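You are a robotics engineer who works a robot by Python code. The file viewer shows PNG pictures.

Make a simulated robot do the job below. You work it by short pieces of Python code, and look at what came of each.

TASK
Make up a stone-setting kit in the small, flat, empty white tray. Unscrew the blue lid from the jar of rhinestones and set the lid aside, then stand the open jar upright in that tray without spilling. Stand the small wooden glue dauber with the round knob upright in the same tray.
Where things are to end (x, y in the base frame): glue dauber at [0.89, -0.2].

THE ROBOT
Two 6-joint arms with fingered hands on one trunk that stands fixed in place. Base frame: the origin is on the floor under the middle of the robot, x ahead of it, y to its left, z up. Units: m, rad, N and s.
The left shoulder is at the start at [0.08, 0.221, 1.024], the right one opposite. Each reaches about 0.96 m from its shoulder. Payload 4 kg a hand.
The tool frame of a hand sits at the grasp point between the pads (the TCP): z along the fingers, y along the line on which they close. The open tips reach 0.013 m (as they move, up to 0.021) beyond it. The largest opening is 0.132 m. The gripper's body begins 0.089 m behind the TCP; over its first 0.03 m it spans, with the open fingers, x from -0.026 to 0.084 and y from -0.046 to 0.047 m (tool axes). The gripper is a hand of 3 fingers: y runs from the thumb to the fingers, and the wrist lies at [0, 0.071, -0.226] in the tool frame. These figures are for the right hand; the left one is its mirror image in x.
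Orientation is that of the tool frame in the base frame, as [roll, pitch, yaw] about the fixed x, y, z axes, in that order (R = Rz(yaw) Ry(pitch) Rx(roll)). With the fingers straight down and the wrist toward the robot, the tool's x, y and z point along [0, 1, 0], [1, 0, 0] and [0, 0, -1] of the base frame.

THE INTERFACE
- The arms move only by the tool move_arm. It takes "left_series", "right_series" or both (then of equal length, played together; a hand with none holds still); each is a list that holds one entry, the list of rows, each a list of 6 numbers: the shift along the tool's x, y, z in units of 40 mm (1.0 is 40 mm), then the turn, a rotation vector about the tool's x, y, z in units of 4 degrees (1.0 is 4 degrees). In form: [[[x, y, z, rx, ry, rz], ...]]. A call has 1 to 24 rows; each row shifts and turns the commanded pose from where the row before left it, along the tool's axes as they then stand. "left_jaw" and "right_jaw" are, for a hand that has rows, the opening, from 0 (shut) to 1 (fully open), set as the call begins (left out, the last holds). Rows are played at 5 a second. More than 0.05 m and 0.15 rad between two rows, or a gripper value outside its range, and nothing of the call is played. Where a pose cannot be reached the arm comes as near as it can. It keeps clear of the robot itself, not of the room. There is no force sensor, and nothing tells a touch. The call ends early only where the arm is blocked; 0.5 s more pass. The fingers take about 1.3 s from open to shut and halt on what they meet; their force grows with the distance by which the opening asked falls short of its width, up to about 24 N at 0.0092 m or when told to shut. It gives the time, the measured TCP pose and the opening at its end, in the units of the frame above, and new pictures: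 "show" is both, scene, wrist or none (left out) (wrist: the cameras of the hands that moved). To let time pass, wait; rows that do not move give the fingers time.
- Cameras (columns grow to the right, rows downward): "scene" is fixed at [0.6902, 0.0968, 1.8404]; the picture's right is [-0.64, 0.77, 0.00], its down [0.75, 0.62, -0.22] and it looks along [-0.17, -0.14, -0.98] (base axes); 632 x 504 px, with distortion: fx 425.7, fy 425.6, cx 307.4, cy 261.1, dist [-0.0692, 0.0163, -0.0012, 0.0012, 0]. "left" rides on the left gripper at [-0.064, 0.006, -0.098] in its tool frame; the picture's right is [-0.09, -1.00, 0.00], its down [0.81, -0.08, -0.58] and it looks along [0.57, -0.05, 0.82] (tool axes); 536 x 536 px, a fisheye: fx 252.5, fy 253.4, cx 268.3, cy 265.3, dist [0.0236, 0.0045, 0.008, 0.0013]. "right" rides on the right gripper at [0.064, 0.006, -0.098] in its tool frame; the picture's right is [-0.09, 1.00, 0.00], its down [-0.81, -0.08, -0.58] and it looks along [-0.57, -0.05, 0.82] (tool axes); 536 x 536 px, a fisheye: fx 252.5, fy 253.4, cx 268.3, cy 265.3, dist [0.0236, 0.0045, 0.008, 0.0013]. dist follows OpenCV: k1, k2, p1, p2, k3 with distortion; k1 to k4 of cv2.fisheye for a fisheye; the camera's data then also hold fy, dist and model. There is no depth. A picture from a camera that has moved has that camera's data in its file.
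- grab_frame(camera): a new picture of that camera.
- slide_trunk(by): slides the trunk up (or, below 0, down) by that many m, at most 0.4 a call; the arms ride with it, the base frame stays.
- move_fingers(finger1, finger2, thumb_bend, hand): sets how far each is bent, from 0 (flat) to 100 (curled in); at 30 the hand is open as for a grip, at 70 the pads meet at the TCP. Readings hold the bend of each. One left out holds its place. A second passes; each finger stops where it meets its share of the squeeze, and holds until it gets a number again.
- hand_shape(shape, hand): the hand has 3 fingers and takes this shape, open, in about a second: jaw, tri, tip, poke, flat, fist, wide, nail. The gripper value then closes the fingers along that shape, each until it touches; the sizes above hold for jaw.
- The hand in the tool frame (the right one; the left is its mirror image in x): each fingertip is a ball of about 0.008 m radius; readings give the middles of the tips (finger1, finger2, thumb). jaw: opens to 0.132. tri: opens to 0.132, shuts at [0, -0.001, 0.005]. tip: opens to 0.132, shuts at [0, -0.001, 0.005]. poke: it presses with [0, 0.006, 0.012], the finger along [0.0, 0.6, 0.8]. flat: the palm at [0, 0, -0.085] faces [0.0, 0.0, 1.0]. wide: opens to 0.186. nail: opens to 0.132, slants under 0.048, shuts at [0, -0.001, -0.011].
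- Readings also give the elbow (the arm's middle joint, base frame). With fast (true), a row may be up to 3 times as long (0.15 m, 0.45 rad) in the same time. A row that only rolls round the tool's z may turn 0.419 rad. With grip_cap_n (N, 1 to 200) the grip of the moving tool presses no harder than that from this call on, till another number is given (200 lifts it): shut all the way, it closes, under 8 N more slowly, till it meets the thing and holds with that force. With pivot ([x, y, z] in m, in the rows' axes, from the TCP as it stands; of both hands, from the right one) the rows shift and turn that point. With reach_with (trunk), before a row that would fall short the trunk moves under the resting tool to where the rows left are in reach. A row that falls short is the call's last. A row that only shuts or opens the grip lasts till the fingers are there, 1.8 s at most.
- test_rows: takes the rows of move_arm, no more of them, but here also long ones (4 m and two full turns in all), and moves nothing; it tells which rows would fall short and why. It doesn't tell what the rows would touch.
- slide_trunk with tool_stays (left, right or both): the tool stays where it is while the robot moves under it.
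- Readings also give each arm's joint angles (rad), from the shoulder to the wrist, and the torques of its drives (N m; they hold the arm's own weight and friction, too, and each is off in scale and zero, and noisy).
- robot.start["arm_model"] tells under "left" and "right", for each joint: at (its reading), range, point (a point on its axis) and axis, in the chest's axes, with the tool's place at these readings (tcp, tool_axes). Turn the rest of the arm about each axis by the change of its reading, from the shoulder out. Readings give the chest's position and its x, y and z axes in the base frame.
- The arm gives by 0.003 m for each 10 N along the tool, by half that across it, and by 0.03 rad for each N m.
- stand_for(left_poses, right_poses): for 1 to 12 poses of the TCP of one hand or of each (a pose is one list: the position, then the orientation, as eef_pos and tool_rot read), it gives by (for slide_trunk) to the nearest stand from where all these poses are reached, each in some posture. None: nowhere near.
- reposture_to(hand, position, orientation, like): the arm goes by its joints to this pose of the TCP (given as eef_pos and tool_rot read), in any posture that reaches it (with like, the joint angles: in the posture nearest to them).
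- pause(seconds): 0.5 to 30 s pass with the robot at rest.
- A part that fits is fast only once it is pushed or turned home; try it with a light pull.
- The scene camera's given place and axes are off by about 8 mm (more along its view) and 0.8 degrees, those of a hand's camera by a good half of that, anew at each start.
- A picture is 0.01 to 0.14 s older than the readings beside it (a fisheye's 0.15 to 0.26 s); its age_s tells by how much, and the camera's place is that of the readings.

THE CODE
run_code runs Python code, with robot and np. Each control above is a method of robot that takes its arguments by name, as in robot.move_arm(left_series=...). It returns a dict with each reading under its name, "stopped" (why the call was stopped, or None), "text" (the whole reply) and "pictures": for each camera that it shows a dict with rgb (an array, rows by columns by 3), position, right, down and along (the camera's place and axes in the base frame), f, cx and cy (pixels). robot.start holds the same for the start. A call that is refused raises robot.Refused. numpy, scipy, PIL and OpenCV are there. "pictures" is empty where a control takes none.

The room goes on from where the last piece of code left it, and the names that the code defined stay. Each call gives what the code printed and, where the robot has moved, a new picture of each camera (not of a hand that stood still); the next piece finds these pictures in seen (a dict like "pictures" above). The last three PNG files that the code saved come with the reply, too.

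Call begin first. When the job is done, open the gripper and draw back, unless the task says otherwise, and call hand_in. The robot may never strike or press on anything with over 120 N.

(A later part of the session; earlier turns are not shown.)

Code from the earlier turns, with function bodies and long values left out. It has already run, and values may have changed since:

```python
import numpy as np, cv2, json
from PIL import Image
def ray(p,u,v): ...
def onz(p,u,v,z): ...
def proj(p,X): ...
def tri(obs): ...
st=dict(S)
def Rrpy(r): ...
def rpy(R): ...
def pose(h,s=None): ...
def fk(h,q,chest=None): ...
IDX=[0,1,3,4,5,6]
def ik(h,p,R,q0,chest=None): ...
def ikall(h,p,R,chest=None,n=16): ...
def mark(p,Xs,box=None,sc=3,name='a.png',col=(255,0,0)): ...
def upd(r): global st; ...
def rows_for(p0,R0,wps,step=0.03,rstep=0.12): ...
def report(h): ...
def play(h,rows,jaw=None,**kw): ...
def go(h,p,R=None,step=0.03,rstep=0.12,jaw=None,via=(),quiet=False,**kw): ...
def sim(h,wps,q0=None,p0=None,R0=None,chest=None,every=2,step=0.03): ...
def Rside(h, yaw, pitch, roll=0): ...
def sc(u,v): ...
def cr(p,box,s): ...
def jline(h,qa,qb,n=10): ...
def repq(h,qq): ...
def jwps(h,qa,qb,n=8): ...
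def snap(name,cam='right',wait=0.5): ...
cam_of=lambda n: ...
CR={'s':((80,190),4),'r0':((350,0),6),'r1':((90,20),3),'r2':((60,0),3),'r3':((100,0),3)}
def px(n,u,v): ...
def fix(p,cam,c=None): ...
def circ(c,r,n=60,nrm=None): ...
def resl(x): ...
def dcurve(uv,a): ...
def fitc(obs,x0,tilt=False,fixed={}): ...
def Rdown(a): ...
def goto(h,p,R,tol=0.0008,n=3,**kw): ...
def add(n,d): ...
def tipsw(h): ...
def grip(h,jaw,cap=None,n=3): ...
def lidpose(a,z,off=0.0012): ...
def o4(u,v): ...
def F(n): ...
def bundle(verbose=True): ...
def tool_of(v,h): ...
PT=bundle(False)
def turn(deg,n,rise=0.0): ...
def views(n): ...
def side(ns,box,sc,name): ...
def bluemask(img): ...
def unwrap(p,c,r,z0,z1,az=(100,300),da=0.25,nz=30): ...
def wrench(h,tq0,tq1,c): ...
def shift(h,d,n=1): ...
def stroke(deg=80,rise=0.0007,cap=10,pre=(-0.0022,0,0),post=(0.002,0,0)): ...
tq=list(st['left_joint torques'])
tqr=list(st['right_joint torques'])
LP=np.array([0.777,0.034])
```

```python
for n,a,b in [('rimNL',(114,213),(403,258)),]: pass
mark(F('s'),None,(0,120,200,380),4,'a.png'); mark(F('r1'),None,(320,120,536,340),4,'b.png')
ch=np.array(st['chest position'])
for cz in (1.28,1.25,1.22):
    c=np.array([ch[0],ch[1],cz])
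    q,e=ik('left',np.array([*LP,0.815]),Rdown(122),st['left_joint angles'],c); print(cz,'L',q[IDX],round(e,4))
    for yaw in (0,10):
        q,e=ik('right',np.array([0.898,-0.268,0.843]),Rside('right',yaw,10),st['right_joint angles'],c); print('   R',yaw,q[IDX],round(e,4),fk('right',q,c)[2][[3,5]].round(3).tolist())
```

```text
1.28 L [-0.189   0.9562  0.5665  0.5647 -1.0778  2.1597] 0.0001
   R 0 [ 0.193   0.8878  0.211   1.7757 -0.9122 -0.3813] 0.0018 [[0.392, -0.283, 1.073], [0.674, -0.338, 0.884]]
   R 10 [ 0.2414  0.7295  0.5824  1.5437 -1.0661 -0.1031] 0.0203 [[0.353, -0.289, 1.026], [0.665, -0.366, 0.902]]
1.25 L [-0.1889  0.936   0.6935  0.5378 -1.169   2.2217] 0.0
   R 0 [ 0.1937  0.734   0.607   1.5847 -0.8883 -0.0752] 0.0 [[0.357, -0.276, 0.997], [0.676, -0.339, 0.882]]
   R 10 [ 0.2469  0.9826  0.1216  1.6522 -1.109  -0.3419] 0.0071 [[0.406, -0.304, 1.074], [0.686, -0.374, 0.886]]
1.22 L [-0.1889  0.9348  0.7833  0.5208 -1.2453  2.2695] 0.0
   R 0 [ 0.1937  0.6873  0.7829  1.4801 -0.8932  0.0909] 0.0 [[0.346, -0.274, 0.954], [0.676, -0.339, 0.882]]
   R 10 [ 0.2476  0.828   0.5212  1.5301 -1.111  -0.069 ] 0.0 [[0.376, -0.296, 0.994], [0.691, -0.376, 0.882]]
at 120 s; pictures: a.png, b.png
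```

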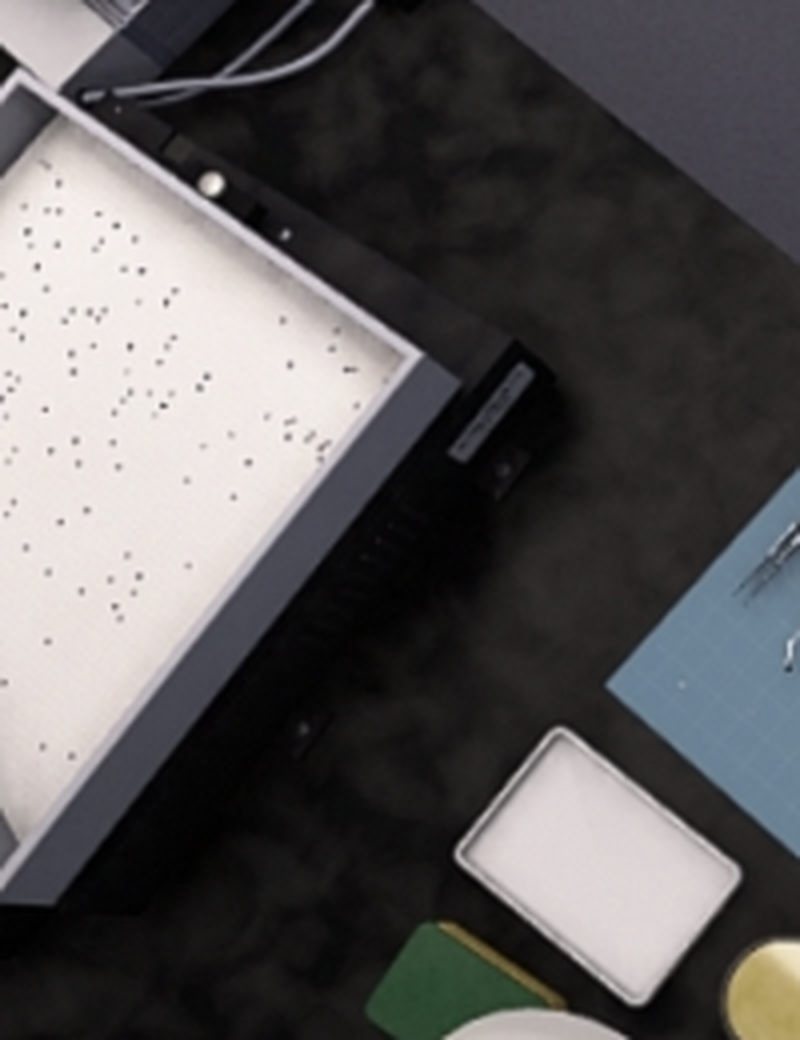

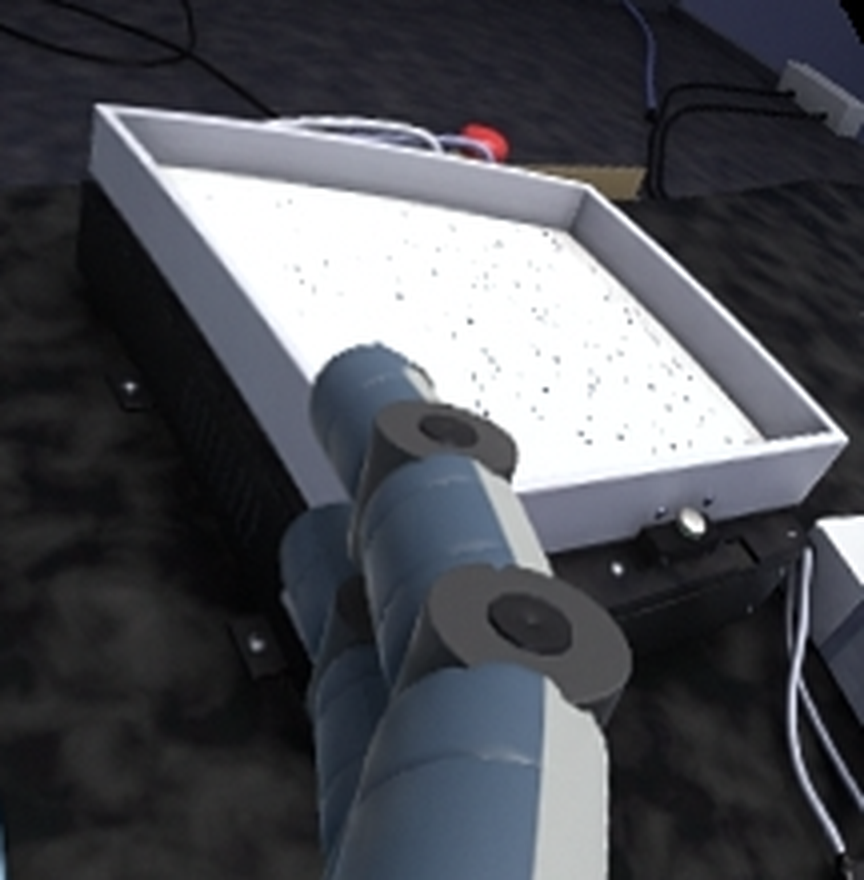

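```python
cs=cr(F('s'),(0,120),4); cr1=cr(F('r1'),(320,120),4)
X,e=tri([cs(18,68),cr1(848,438)]); print('far right rim',X,e)
print('foot',tri([cs(504,470),cr1(256,644)]),tri([cs(303,729),cr1(129,387)]))
print('near-left rim',onz(*cs(424,352),X[2]),'base corner',onz(*cs(518,340),0.89),onz(*cr1(96,104),X[2]))
shift('right',[0,0,0.012],3); report('right')
r=upd(robot.slide_trunk(by=-0.08,tool_stays='both')); report('left'); report('right')
snap('r12')
```

```text
far right rim [ 0.7594 -0.8119  0.9308] [0.00010340004581748545, 0.00010340004581763073]
foot (array([ 0.7529, -0.4577,  0.8078]), [0.0004733932459414172, 0.00047339324594150074]) (array([ 0.9518, -0.4391,  0.8077]), [0.0002938348545351948, 0.0002938348545350895])
near-left rim [ 0.7253 -0.4777  0.9308] base corner [ 0.6856 -0.4644  0.89  ] [ 1.0991 -0.4427  0.9308]
right p [ 0.7188 -0.005   0.8555] rpy [ 3.133 -1.393  0.353] gap 0.0488 q [-0.166  0.222  0.     1.26   1.468 -0.88   0.112] elbow [ 0.1986 -0.2017  0.9682] chest 1.3248
left p [0.7772 0.0349 0.9459] rpy [-3.139 -0.005 -2.574] gap 0.0428 q [-0.187  1.007  0.     0.962  0.496 -1.459  2.4  ] elbow [0.4104 0.1575 1.0767] chest 1.2443
right p [ 0.719  -0.0048  0.856 ] rpy [ 3.139 -1.387  0.347] gap 0.0489 q [-0.166  0.202  0.     1.518  1.281 -0.927  0.41 ] elbow [ 0.192  -0.2004  0.8848] chest 1.2443
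at 124 s; pictures: scene, right
```

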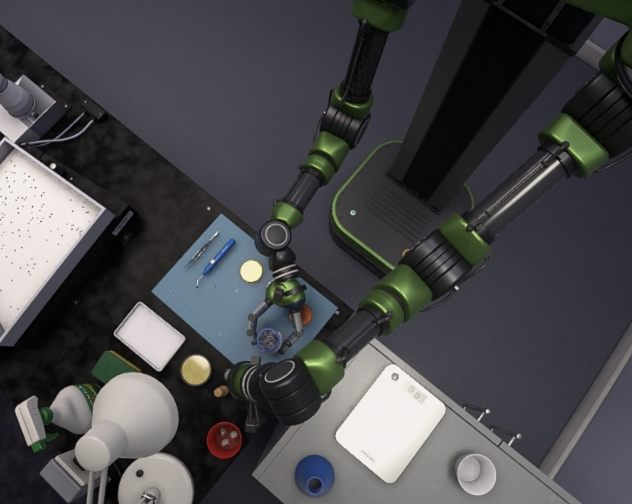

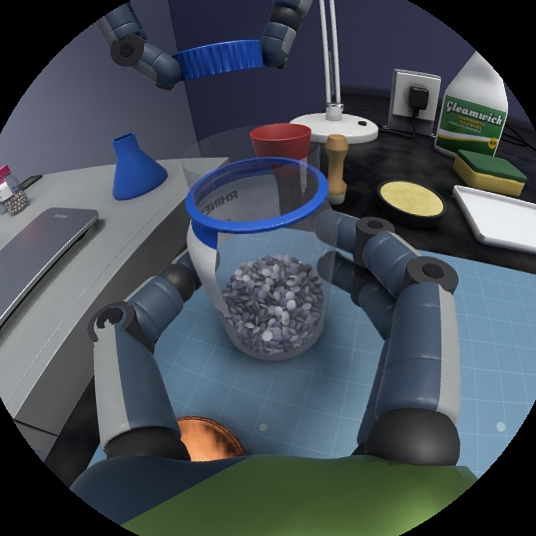

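```python
mark(F('r12'),tipsw('left'),(100,0,340,110),5,'b.png')
go('right',[0.725,-0.075,0.868],Rside('right',12,10),step=0.012,rstep=0.04)
go('left',[*LP,0.828],Rdown(122),step=0.015)
snap('l9','left'); snap('r13','right',0); print(st['left_joint torques'])
mark(F('r13'),np.vstack([tipsw('left'),circ([*LP,0.8022],0.025,24)]),(60,130,260,290),6,'a.png')
```

```text
right p [ 0.726  -0.0751  0.8694] rpy [-3.132 -1.395  0.203] gap 0.0488 q [-0.07   0.164  0.     1.602  1.237 -0.906  0.473] elbow [ 0.1768 -0.2126  0.8796] chest 1.2444
  err [ 0.001  -0.0001  0.0014] [0.0789 0.0905 0.1723]
left p [0.778  0.0331 0.8299] rpy [ 3.138 -0.001 -2.585] gap 0.0428 q [-0.192  0.944  0.     0.745  0.524 -1.218  2.255] elbow [0.3978 0.1623 1.0556] chest 1.2444
  err [ 0.001  -0.0009  0.0019] [ 0.1444  0.1575 -0.1097]
[-0.04, 24.74, 0.89, 7.91, 0.42, 0.47, -0.01]
at 128 s; pictures: scene, right, left, b.png, a.png
```

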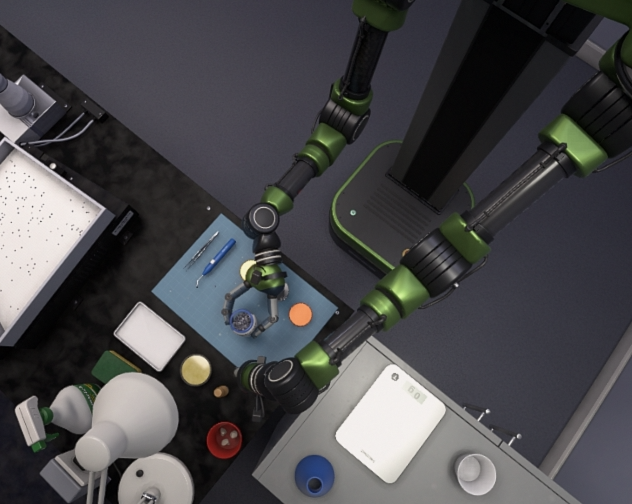

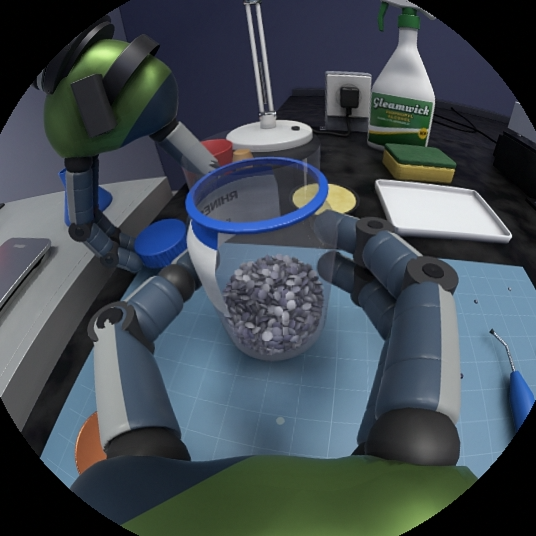

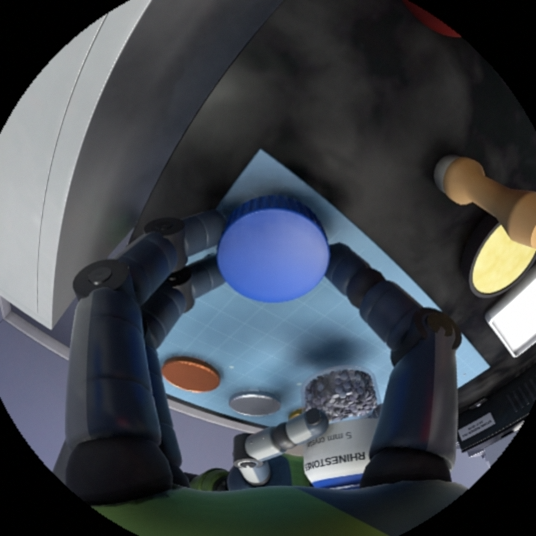

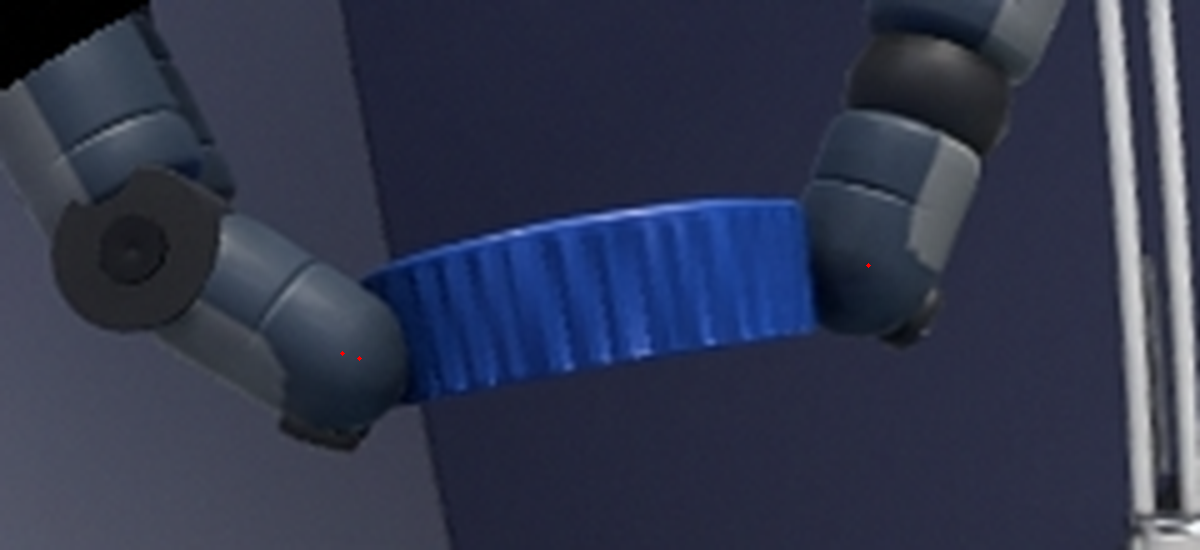

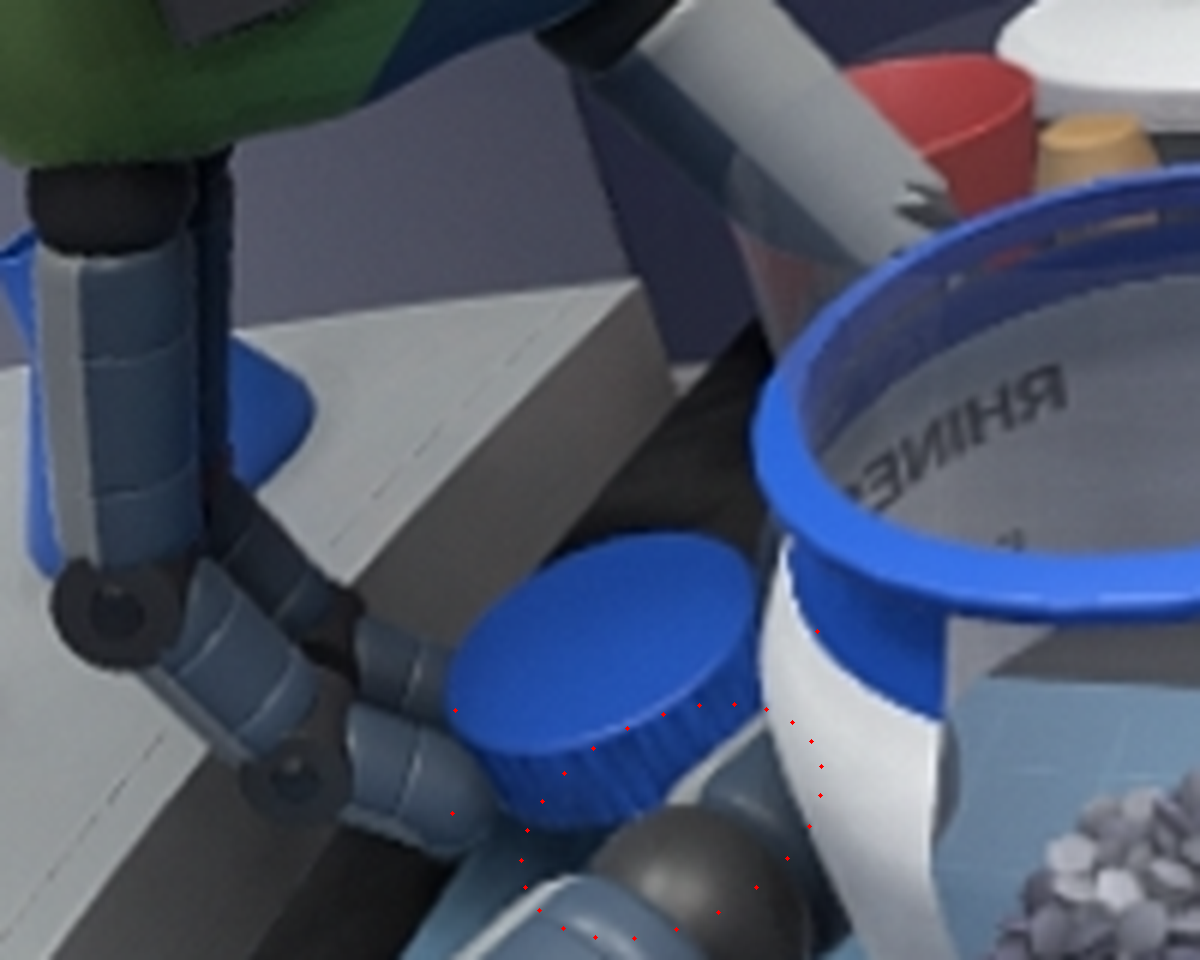

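```python
def tq(h,n=3):
    a=[]
    for i in range(n):
        upd(robot.pause(seconds=0.5)); a.append(st[h+'_joint torques'])
    return np.mean(a,0)
def descend(h,steps,thr=1.0,ref=None):
    base=ref
    for d in steps:
        shift(h,[0,0,-d],2); t=tq(h,2); p=pose(h)[0]
        if base is None: base=t
        print(np.round(p,4),'dtq',np.round(t-base,2))
        if (base[1]-t[1])+(base[3]-t[3])>thr: print('touch'); return True
    return False
descend('left',[0.006,0.003,0.0015,0.0015,0.0015,0.001],thr=1.5)
snap('l10','left'); snap('r14','right',0)
mark(F('r14'),np.vstack([tipsw('left'),circ([*LP,0.8022],0.025,24)]),(60,130,260,290),6,'a.png')
```

```text
[0.7776 0.0325 0.8222] dtq [0. 0. 0. 0. 0. 0. 0.]
[0.7776 0.0334 0.8197] dtq [ 0.19 -0.43  0.09  0.01 -0.02 -0.06  0.01]
[0.7762 0.0338 0.8179] dtq [ 0.18 -0.18  0.14  0.06  0.   -0.06  0.02]
[0.7776 0.0347 0.8172] dtq [ 0.01 -0.58  0.02 -0.22 -0.01 -0.13  0.03]
[0.7777 0.0346 0.8171] dtq [-0.19 -1.88  0.02 -0.82 -0.03 -0.02  0.02]
touch
at 137 s; pictures: scene, left, a.png
```

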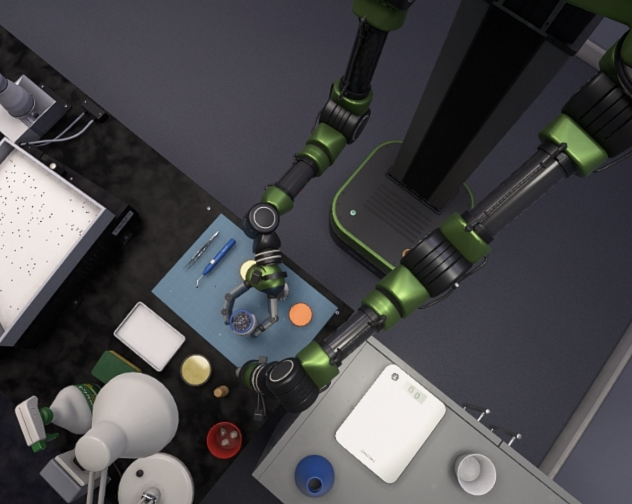

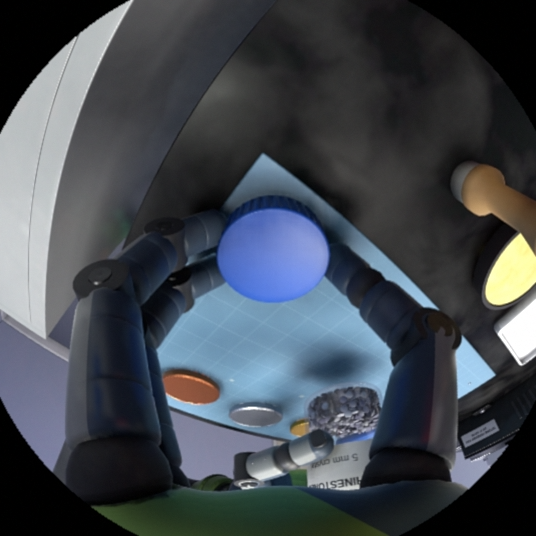

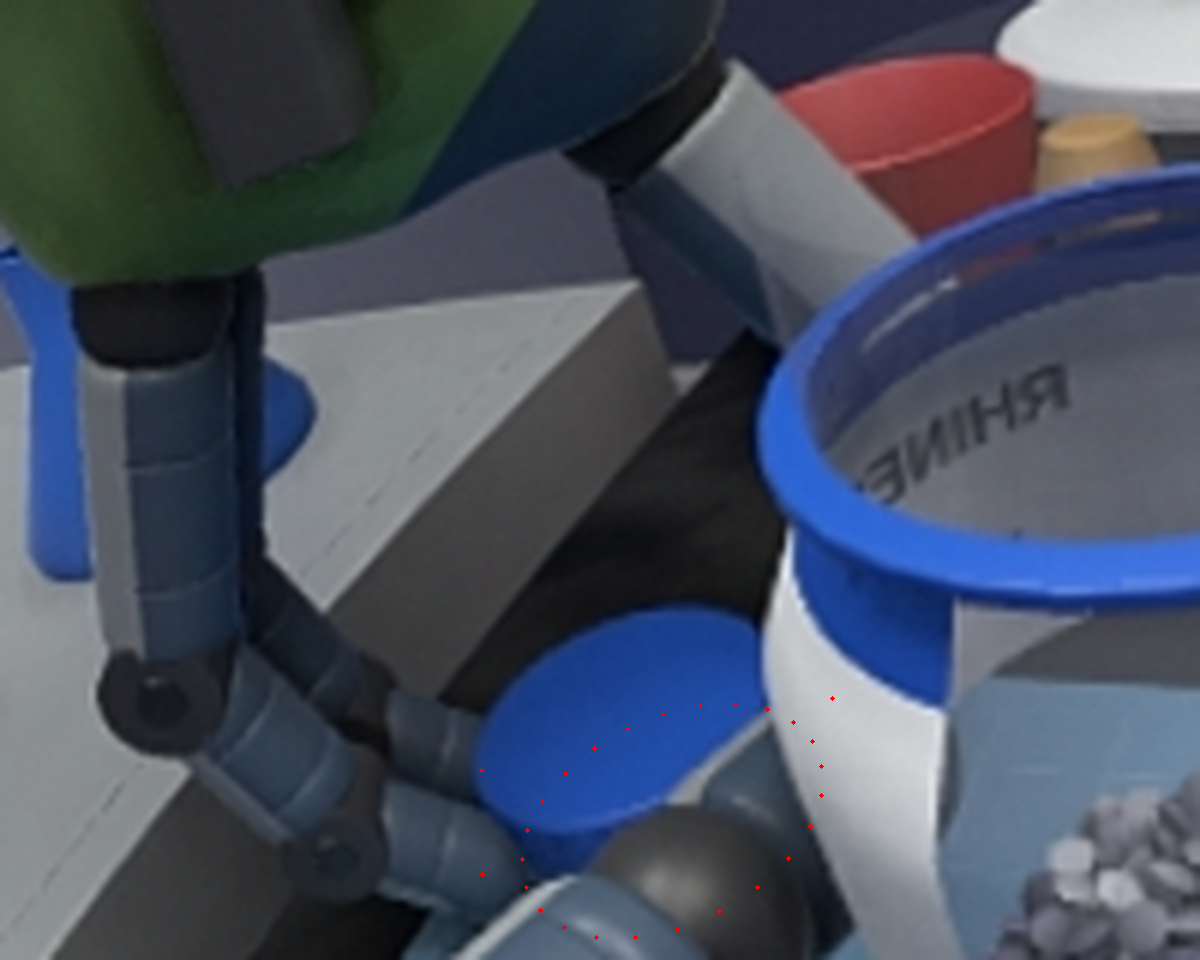

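```python
shift('left',[0,0,0.0007])
grip('left',0.46,None,4)
shift('left',[0,0,0.03],3)
sim('left',[([*LP,0.95],Rdown(125)),([0.70,0.17,0.97],Rdown(135))])
go('left',[0.70,0.17,0.97],Rdown(135),via=[([*LP,0.95],Rdown(125))])
snap('r15'); snap('l11','left',0)
side(['rt9','r15'],(150,110,370,370),3,'a.png')
print(st['right_fingertips'],st['right_finger_gap'])
```

```text
left gap 0.0605 tips [[-0.0118, 0.0376, 0.0051], [0.0119, 0.0385, 0.005], [0.0005, -0.0408, 0.0031]] bend [52.0, 52.0, 52.0] p [0.7778, 0.0335, 0.8165]
0 [0.777 0.035 0.872] q [-0.19  0.95  0.84  0.5  -1.31  2.32] el [0.4  0.16 1.06] wr [0.74 0.09 1.1 ] 
2 [0.777 0.034 0.924] q [-0.19  0.98  0.93  0.48 -1.4   2.4 ] el [0.41 0.16 1.07] wr [0.74 0.09 1.15] 
4 [0.764 0.057 0.953] q [-0.16  0.95  1.09  0.46 -1.5   2.47] el [0.4  0.17 1.06] wr [0.72 0.11 1.18] 
6 [0.738 0.102 0.96 ] q [-0.1   0.86  1.29  0.46 -1.61  2.52] el [0.39 0.19 1.03] wr [0.69 0.16 1.19] 
8 [0.713 0.147 0.967] q [-0.04  0.79  1.46  0.47 -1.69  2.56] el [0.37 0.21 1.01] wr [0.66 0.2  1.19] 
9 [0.7  0.17 0.97] q [ 0.    0.76  1.53  0.48 -1.73  2.57] el [0.37 0.22 1.  ] wr [0.65 0.22 1.2 ] 
left p [0.7016 0.1684 0.9676] rpy [-3.136  0.003 -2.356] gap 0.0612 q [-0.005  0.757  0.     1.532  0.476 -1.724  2.573] elbow [0.3649 0.2174 0.9976] chest 1.2454
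  err [ 0.0016 -0.0016 -0.0024] [-0.105  -0.3481  0.0107]
[[0.0116, 0.0316, 0.0048], [-0.0123, 0.0322, 0.0036], [-0.0005, -0.0315, 0.0032]] 0.0488
at 145 s; pictures: scene, left, a.png
```

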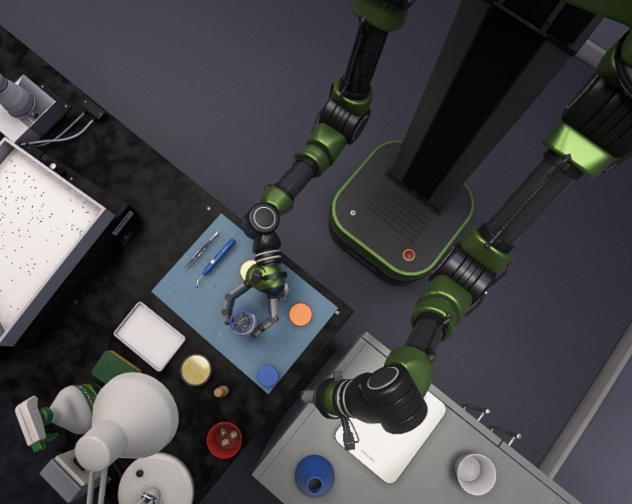

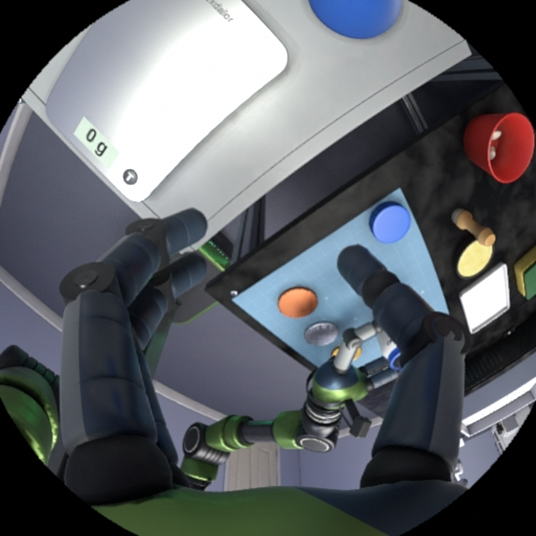

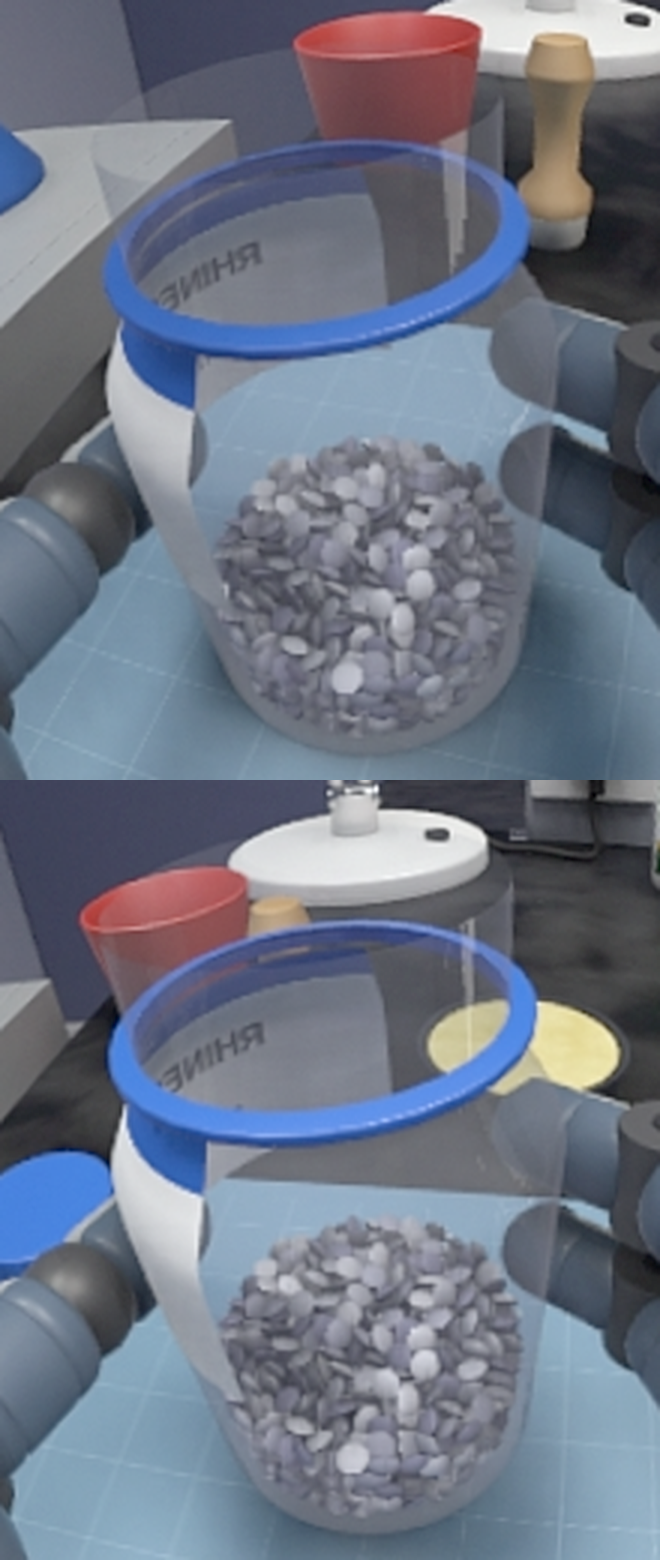

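```python
CR['r15']=((150,110-260),3)
def jarfit(n,ring,h='right'):
    x=fitc({n:ring},[*pose(h)[0][:2],pose(h)[0][2]+0.04,0.0252],fixed={3:0.0252})
    p,R=tool_of(n,h); print('ring in tool',R.T@(x[:3]-p),'offset base',x[:3]-p); return x[:3]-p
ring=[(109,1055),(130,1105),(190,1135),(270,1142),(370,1128),(470,1090),(525,1045),(537,1005),(510,957),(450,930),(370,920),(270,930),(180,965),(125,1010)]
off=jarfit('r15',ring)
Rj=Rside('right',-2,10)
sim('right',[([0.80,-0.255,0.885],Rj),([0.899,-0.27,0.875],Rj),([0.899,-0.27,0.843],Rj)])
go('right',[0.80,-0.255,0.885],Rj,step=0.015,rstep=0.04)
snap('r16'); mark(F('r16'),np.array([PT[k] for k in ['trayNR','trayNL','trayFL','trayFR']]),(130,90,430,330),4,'a.png')
```

```text
[ 0.7202 -0.0737  0.9113  0.0252] [2.2 0.2 1.9 1.5 0.4 0.9 1.1 0.9 1.1 1.3 1.1 1.2 0.3 0.7]
ring in tool [ 0.0386 -0.0006 -0.0134] offset base [-0.0065 -0.0008  0.0403]
0 [ 0.736 -0.1    0.872] q [-0.03  0.19  1.57  1.24 -0.91  0.47] el [ 0.19 -0.22  0.88] wr [ 0.53 -0.21  0.91] 
2 [ 0.758 -0.152  0.876] q [ 0.05  0.23  1.53  1.25 -0.92  0.46] el [ 0.2  -0.23  0.89] wr [ 0.54 -0.25  0.92] 
4 [ 0.779 -0.203  0.881] q [ 0.13  0.28  1.48  1.25 -0.92  0.45] el [ 0.22 -0.24  0.9 ] wr [ 0.56 -0.28  0.92] 
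6 [ 0.8   -0.255  0.885] q [ 0.19  0.34  1.4   1.26 -0.91  0.44] el [ 0.24 -0.25  0.9 ] wr [ 0.58 -0.32  0.92] 
8 [ 0.85  -0.262  0.88 ] q [ 0.19  0.49  1.15  1.34 -0.88  0.32] el [ 0.29 -0.26  0.93] wr [ 0.62 -0.33  0.92] 
10 [ 0.899 -0.27   0.875] q [ 0.19  0.68  0.81  1.46 -0.85  0.13] el [ 0.34 -0.27  0.98] wr [ 0.67 -0.33  0.91] 
12 [ 0.899 -0.27   0.843] q [ 0.19  0.72  0.64  1.58 -0.85 -0.05] el [ 0.35 -0.27  0.99] wr [ 0.67 -0.33  0.88] 
right p [ 0.7985 -0.254   0.8839] rpy [-3.123 -1.396 -0.051] gap 0.0487 q [ 0.195  0.328  0.     1.419  1.264 -0.916  0.443] elbow [ 0.2342 -0.2505  0.9021] chest 1.2454
  err [-0.0015  0.001  -0.0011] [0.1856 0.0071 0.127 ]
at 149 s; pictures: scene, right, a.png
```

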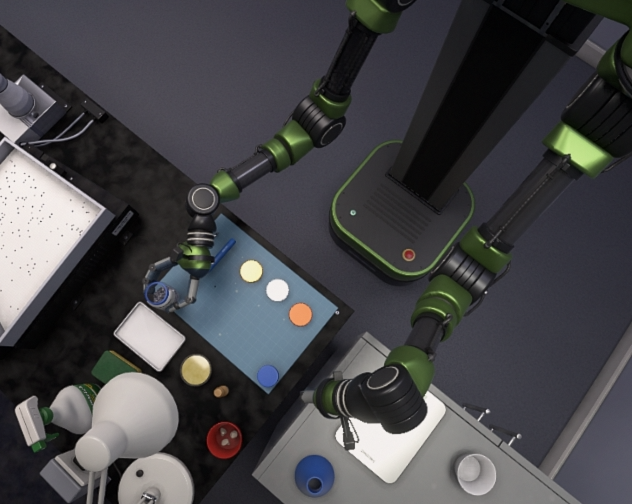

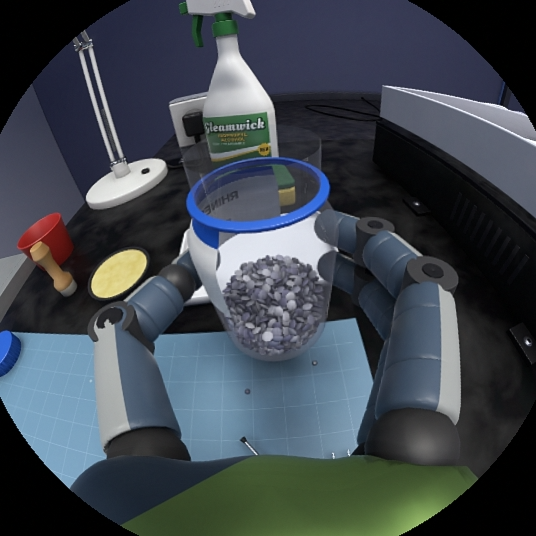

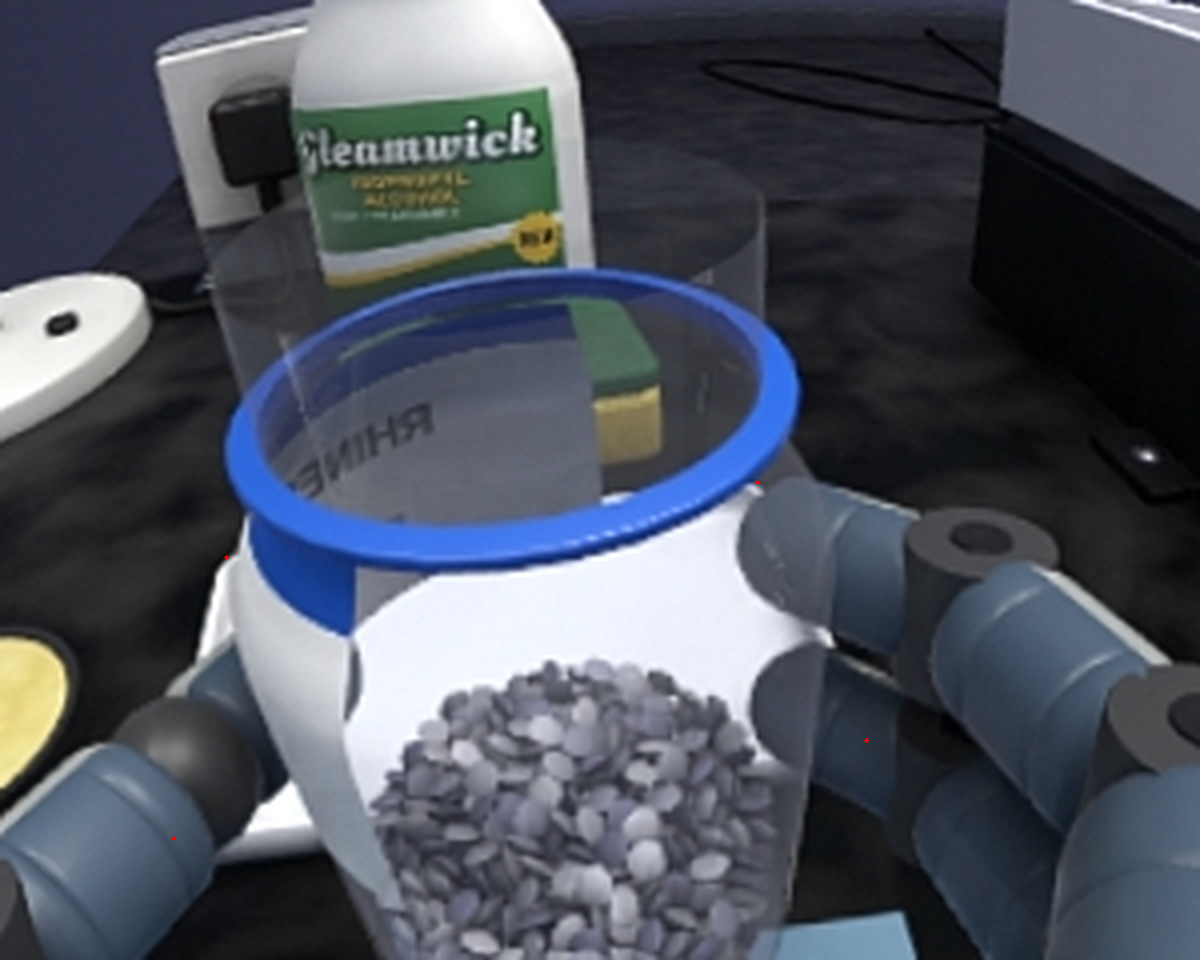

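```python
def topview(p,xr,yr,z,res=0.00025,gam=1.0):
    xs=np.arange(xr[1],xr[0],-res); ys=np.arange(yr[1],yr[0],-res)
    Xg,Yg=np.meshgrid(xs,ys,indexing='ij'); X=np.stack([Xg.ravel(),Yg.ravel(),np.full(Xg.size,z)],1)
    uv=proj(p,X).reshape(*Xg.shape,2).astype(np.float32)
    im=cv2.remap(p['rgb'],uv[...,0],uv[...,1],cv2.INTER_CUBIC)
    im=np.ascontiguousarray((255*(im/255.)**gam).astype(np.uint8))
    to=lambda x,y:(int(round((yr[1]-y)/res)),int(round((xr[1]-x)/res)))
    return im,to
ims=[]
for n in ('s','r2','r13','l8'):
    im,to=topview(F(n),(0.825,0.96),(-0.335,-0.145),0.811,0.0003,2.5 if n[0]!='l' else 4)
    cv2.circle(im,to(0.892,-0.27),int(0.029/0.0003),(255,0,0),1); cv2.circle(im,to(0.89,-0.2),int(0.012/0.0003),(255,0,0),1); ims.append(im)
Image.fromarray(np.vstack([np.hstack(ims[:2]),np.hstack(ims[2:])])).save('a.png')
```

```text
at 149 s; pictures: a.png
```

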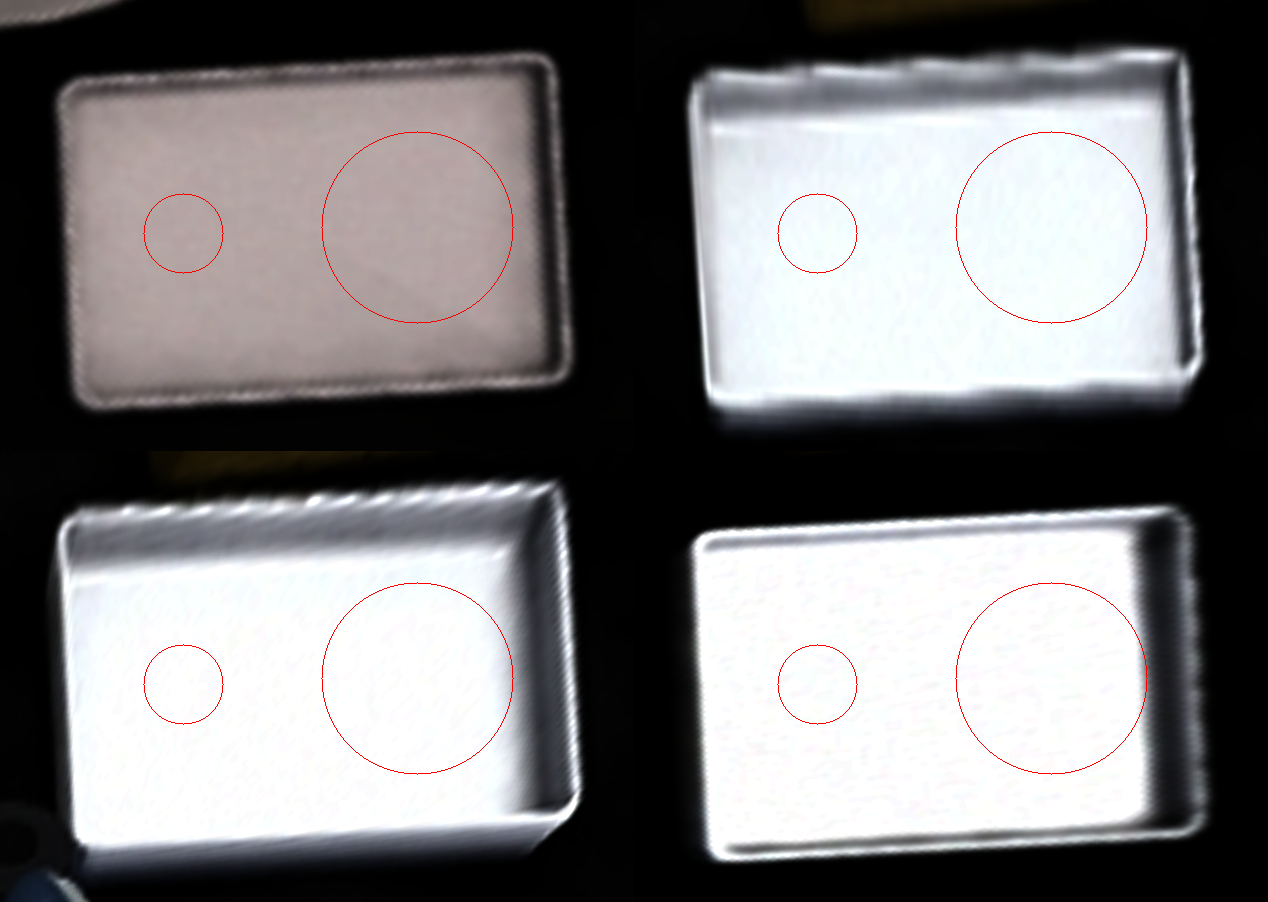

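```python
JT=np.array([0.892,-0.272])
pj=np.array([JT[0]+0.0065,JT[1]+0.0005,0.862])
go('right',pj,Rj,step=0.012,via=[([pj[0],pj[1],0.88],Rj)])
snap('r17'); snap('s2','scene',0); print(tool_of('r17','right')[0])
C=np.array([PT[k] for k in ['trayNR','trayNL','trayFL','trayFR']])
mark(F('r17'),np.vstack([C,circ([*JT,0.803],0.028,30)]),(90,130,450,450),3,'a.png')
mark(F('s2'),np.vstack([C,circ([*JT,0.903],0.025,20)]),(90,260,230,390),7,'b.png')
```

```text
right p [ 0.9006 -0.2744  0.8603] rpy [ 3.129 -1.402 -0.03 ] gap 0.0487 q [ 0.19   0.686  0.     0.77   1.503 -0.846  0.061] elbow [ 0.3414 -0.2703  0.9819] chest 1.2449
  err [ 0.0021 -0.0029 -0.0017] [-0.1338 -0.3245 -0.4298]
[ 0.8992 -0.2722  0.8607]
at 153 s; pictures: scene, right, a.png, b.png
```

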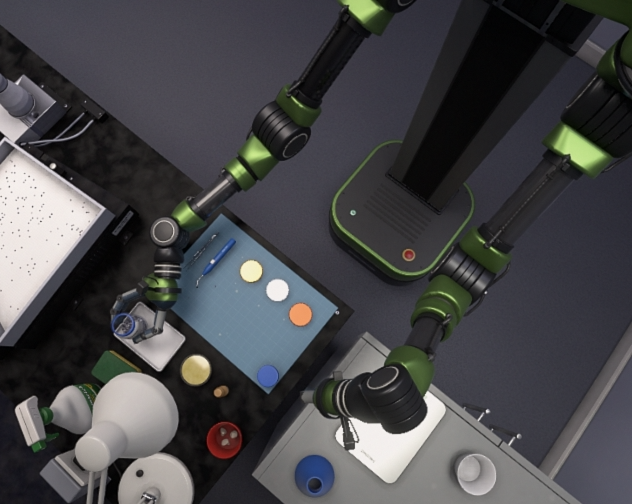

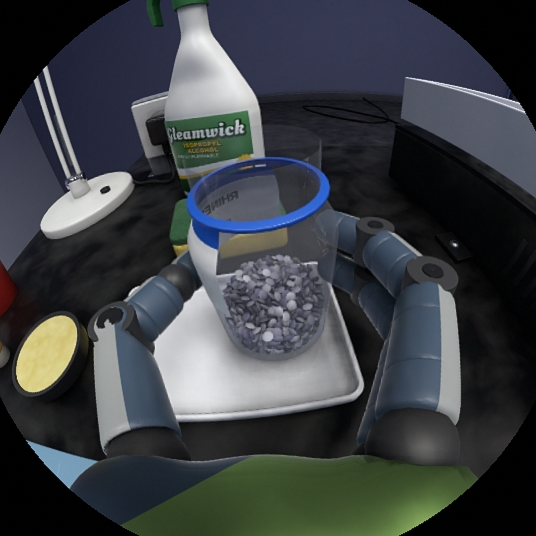

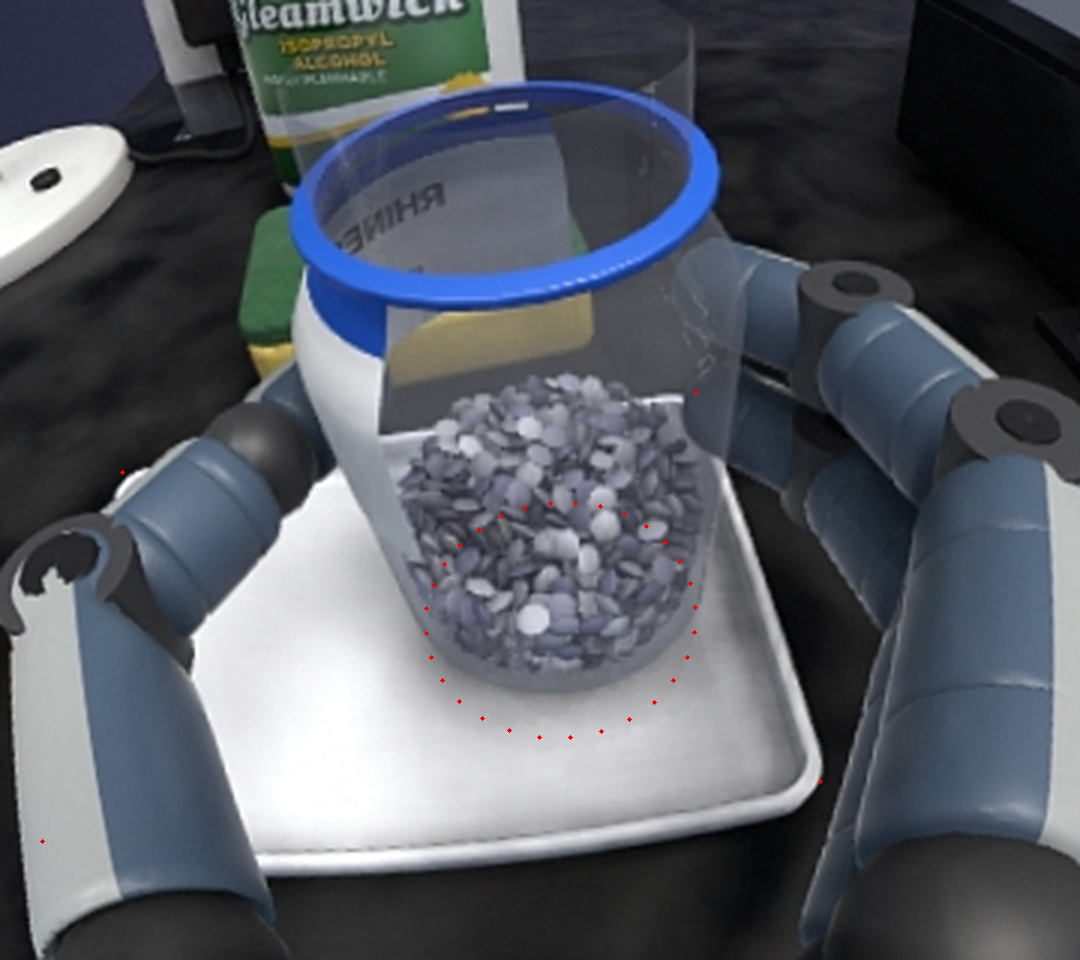

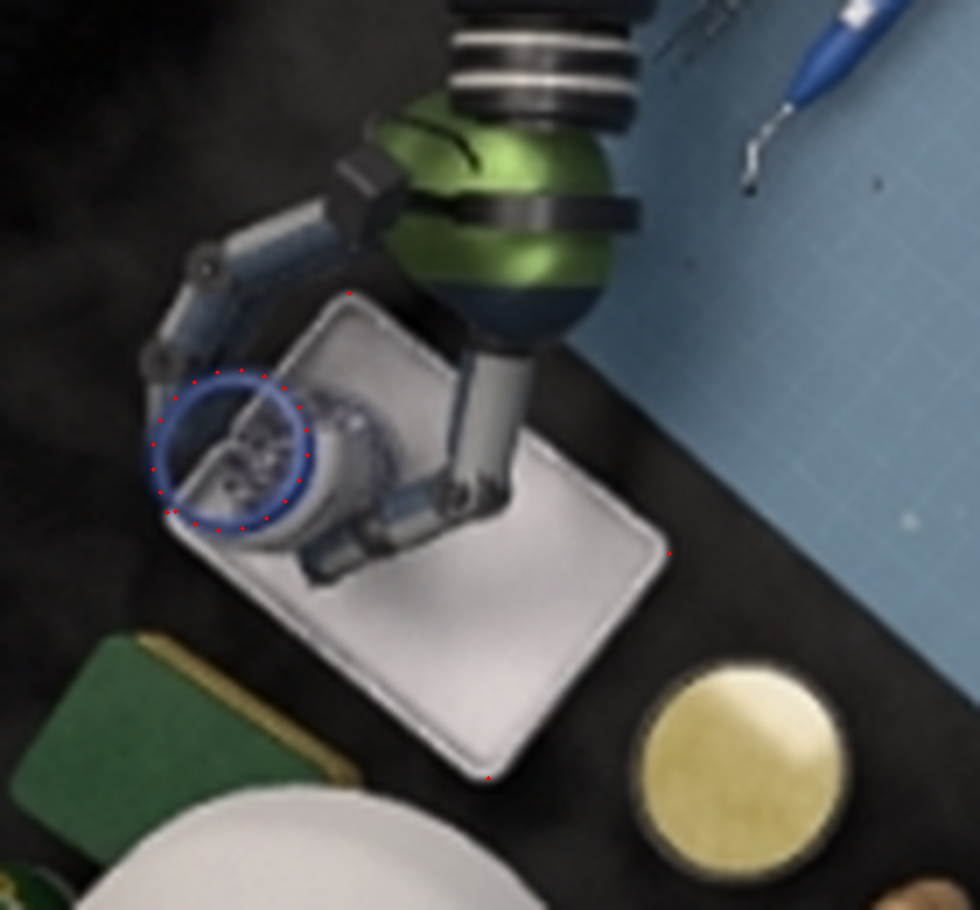

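```python
descend('right',[0.008,0.003,0.002,0.0015,0.0015,0.0015,0.001,0.001],thr=2.0)
snap('r18'); print(tool_of('r18','right')[0])
mark(F('r18'),np.vstack([C,circ([*JT,0.803],0.028,30)]),(90,130,450,450),3,'a.png')
```

```text
[ 0.8999 -0.2737  0.8525] dtq [0. 0. 0. 0. 0. 0. 0.]
[ 0.8994 -0.2737  0.8509] dtq [-0.06  0.14  0.06  0.09  0.05 -0.02  0.01]
[ 0.9    -0.274   0.8497] dtq [-0.1   0.03  0.23 -0.04  0.02 -0.06  0.  ]
[ 0.9009 -0.273   0.8473] dtq [-0.01  0.08  0.01  0.07  0.01 -0.05 -0.02]
[ 0.8987 -0.2735  0.8443] dtq [-0.07 -0.07 -0.09  0.17  0.03 -0.04  0.  ]
[ 0.8995 -0.2733  0.8458] dtq [ 0.12 -0.43 -0.05 -0.72 -0.08 -0.02  0.07]
[ 0.8986 -0.2744  0.8435] dtq [-0.55 -2.77  0.02 -1.94 -0.37 -0.16  0.26]
touch
[ 0.9002 -0.2718  0.8448]
at 165 s; pictures: scene, right, a.png
```

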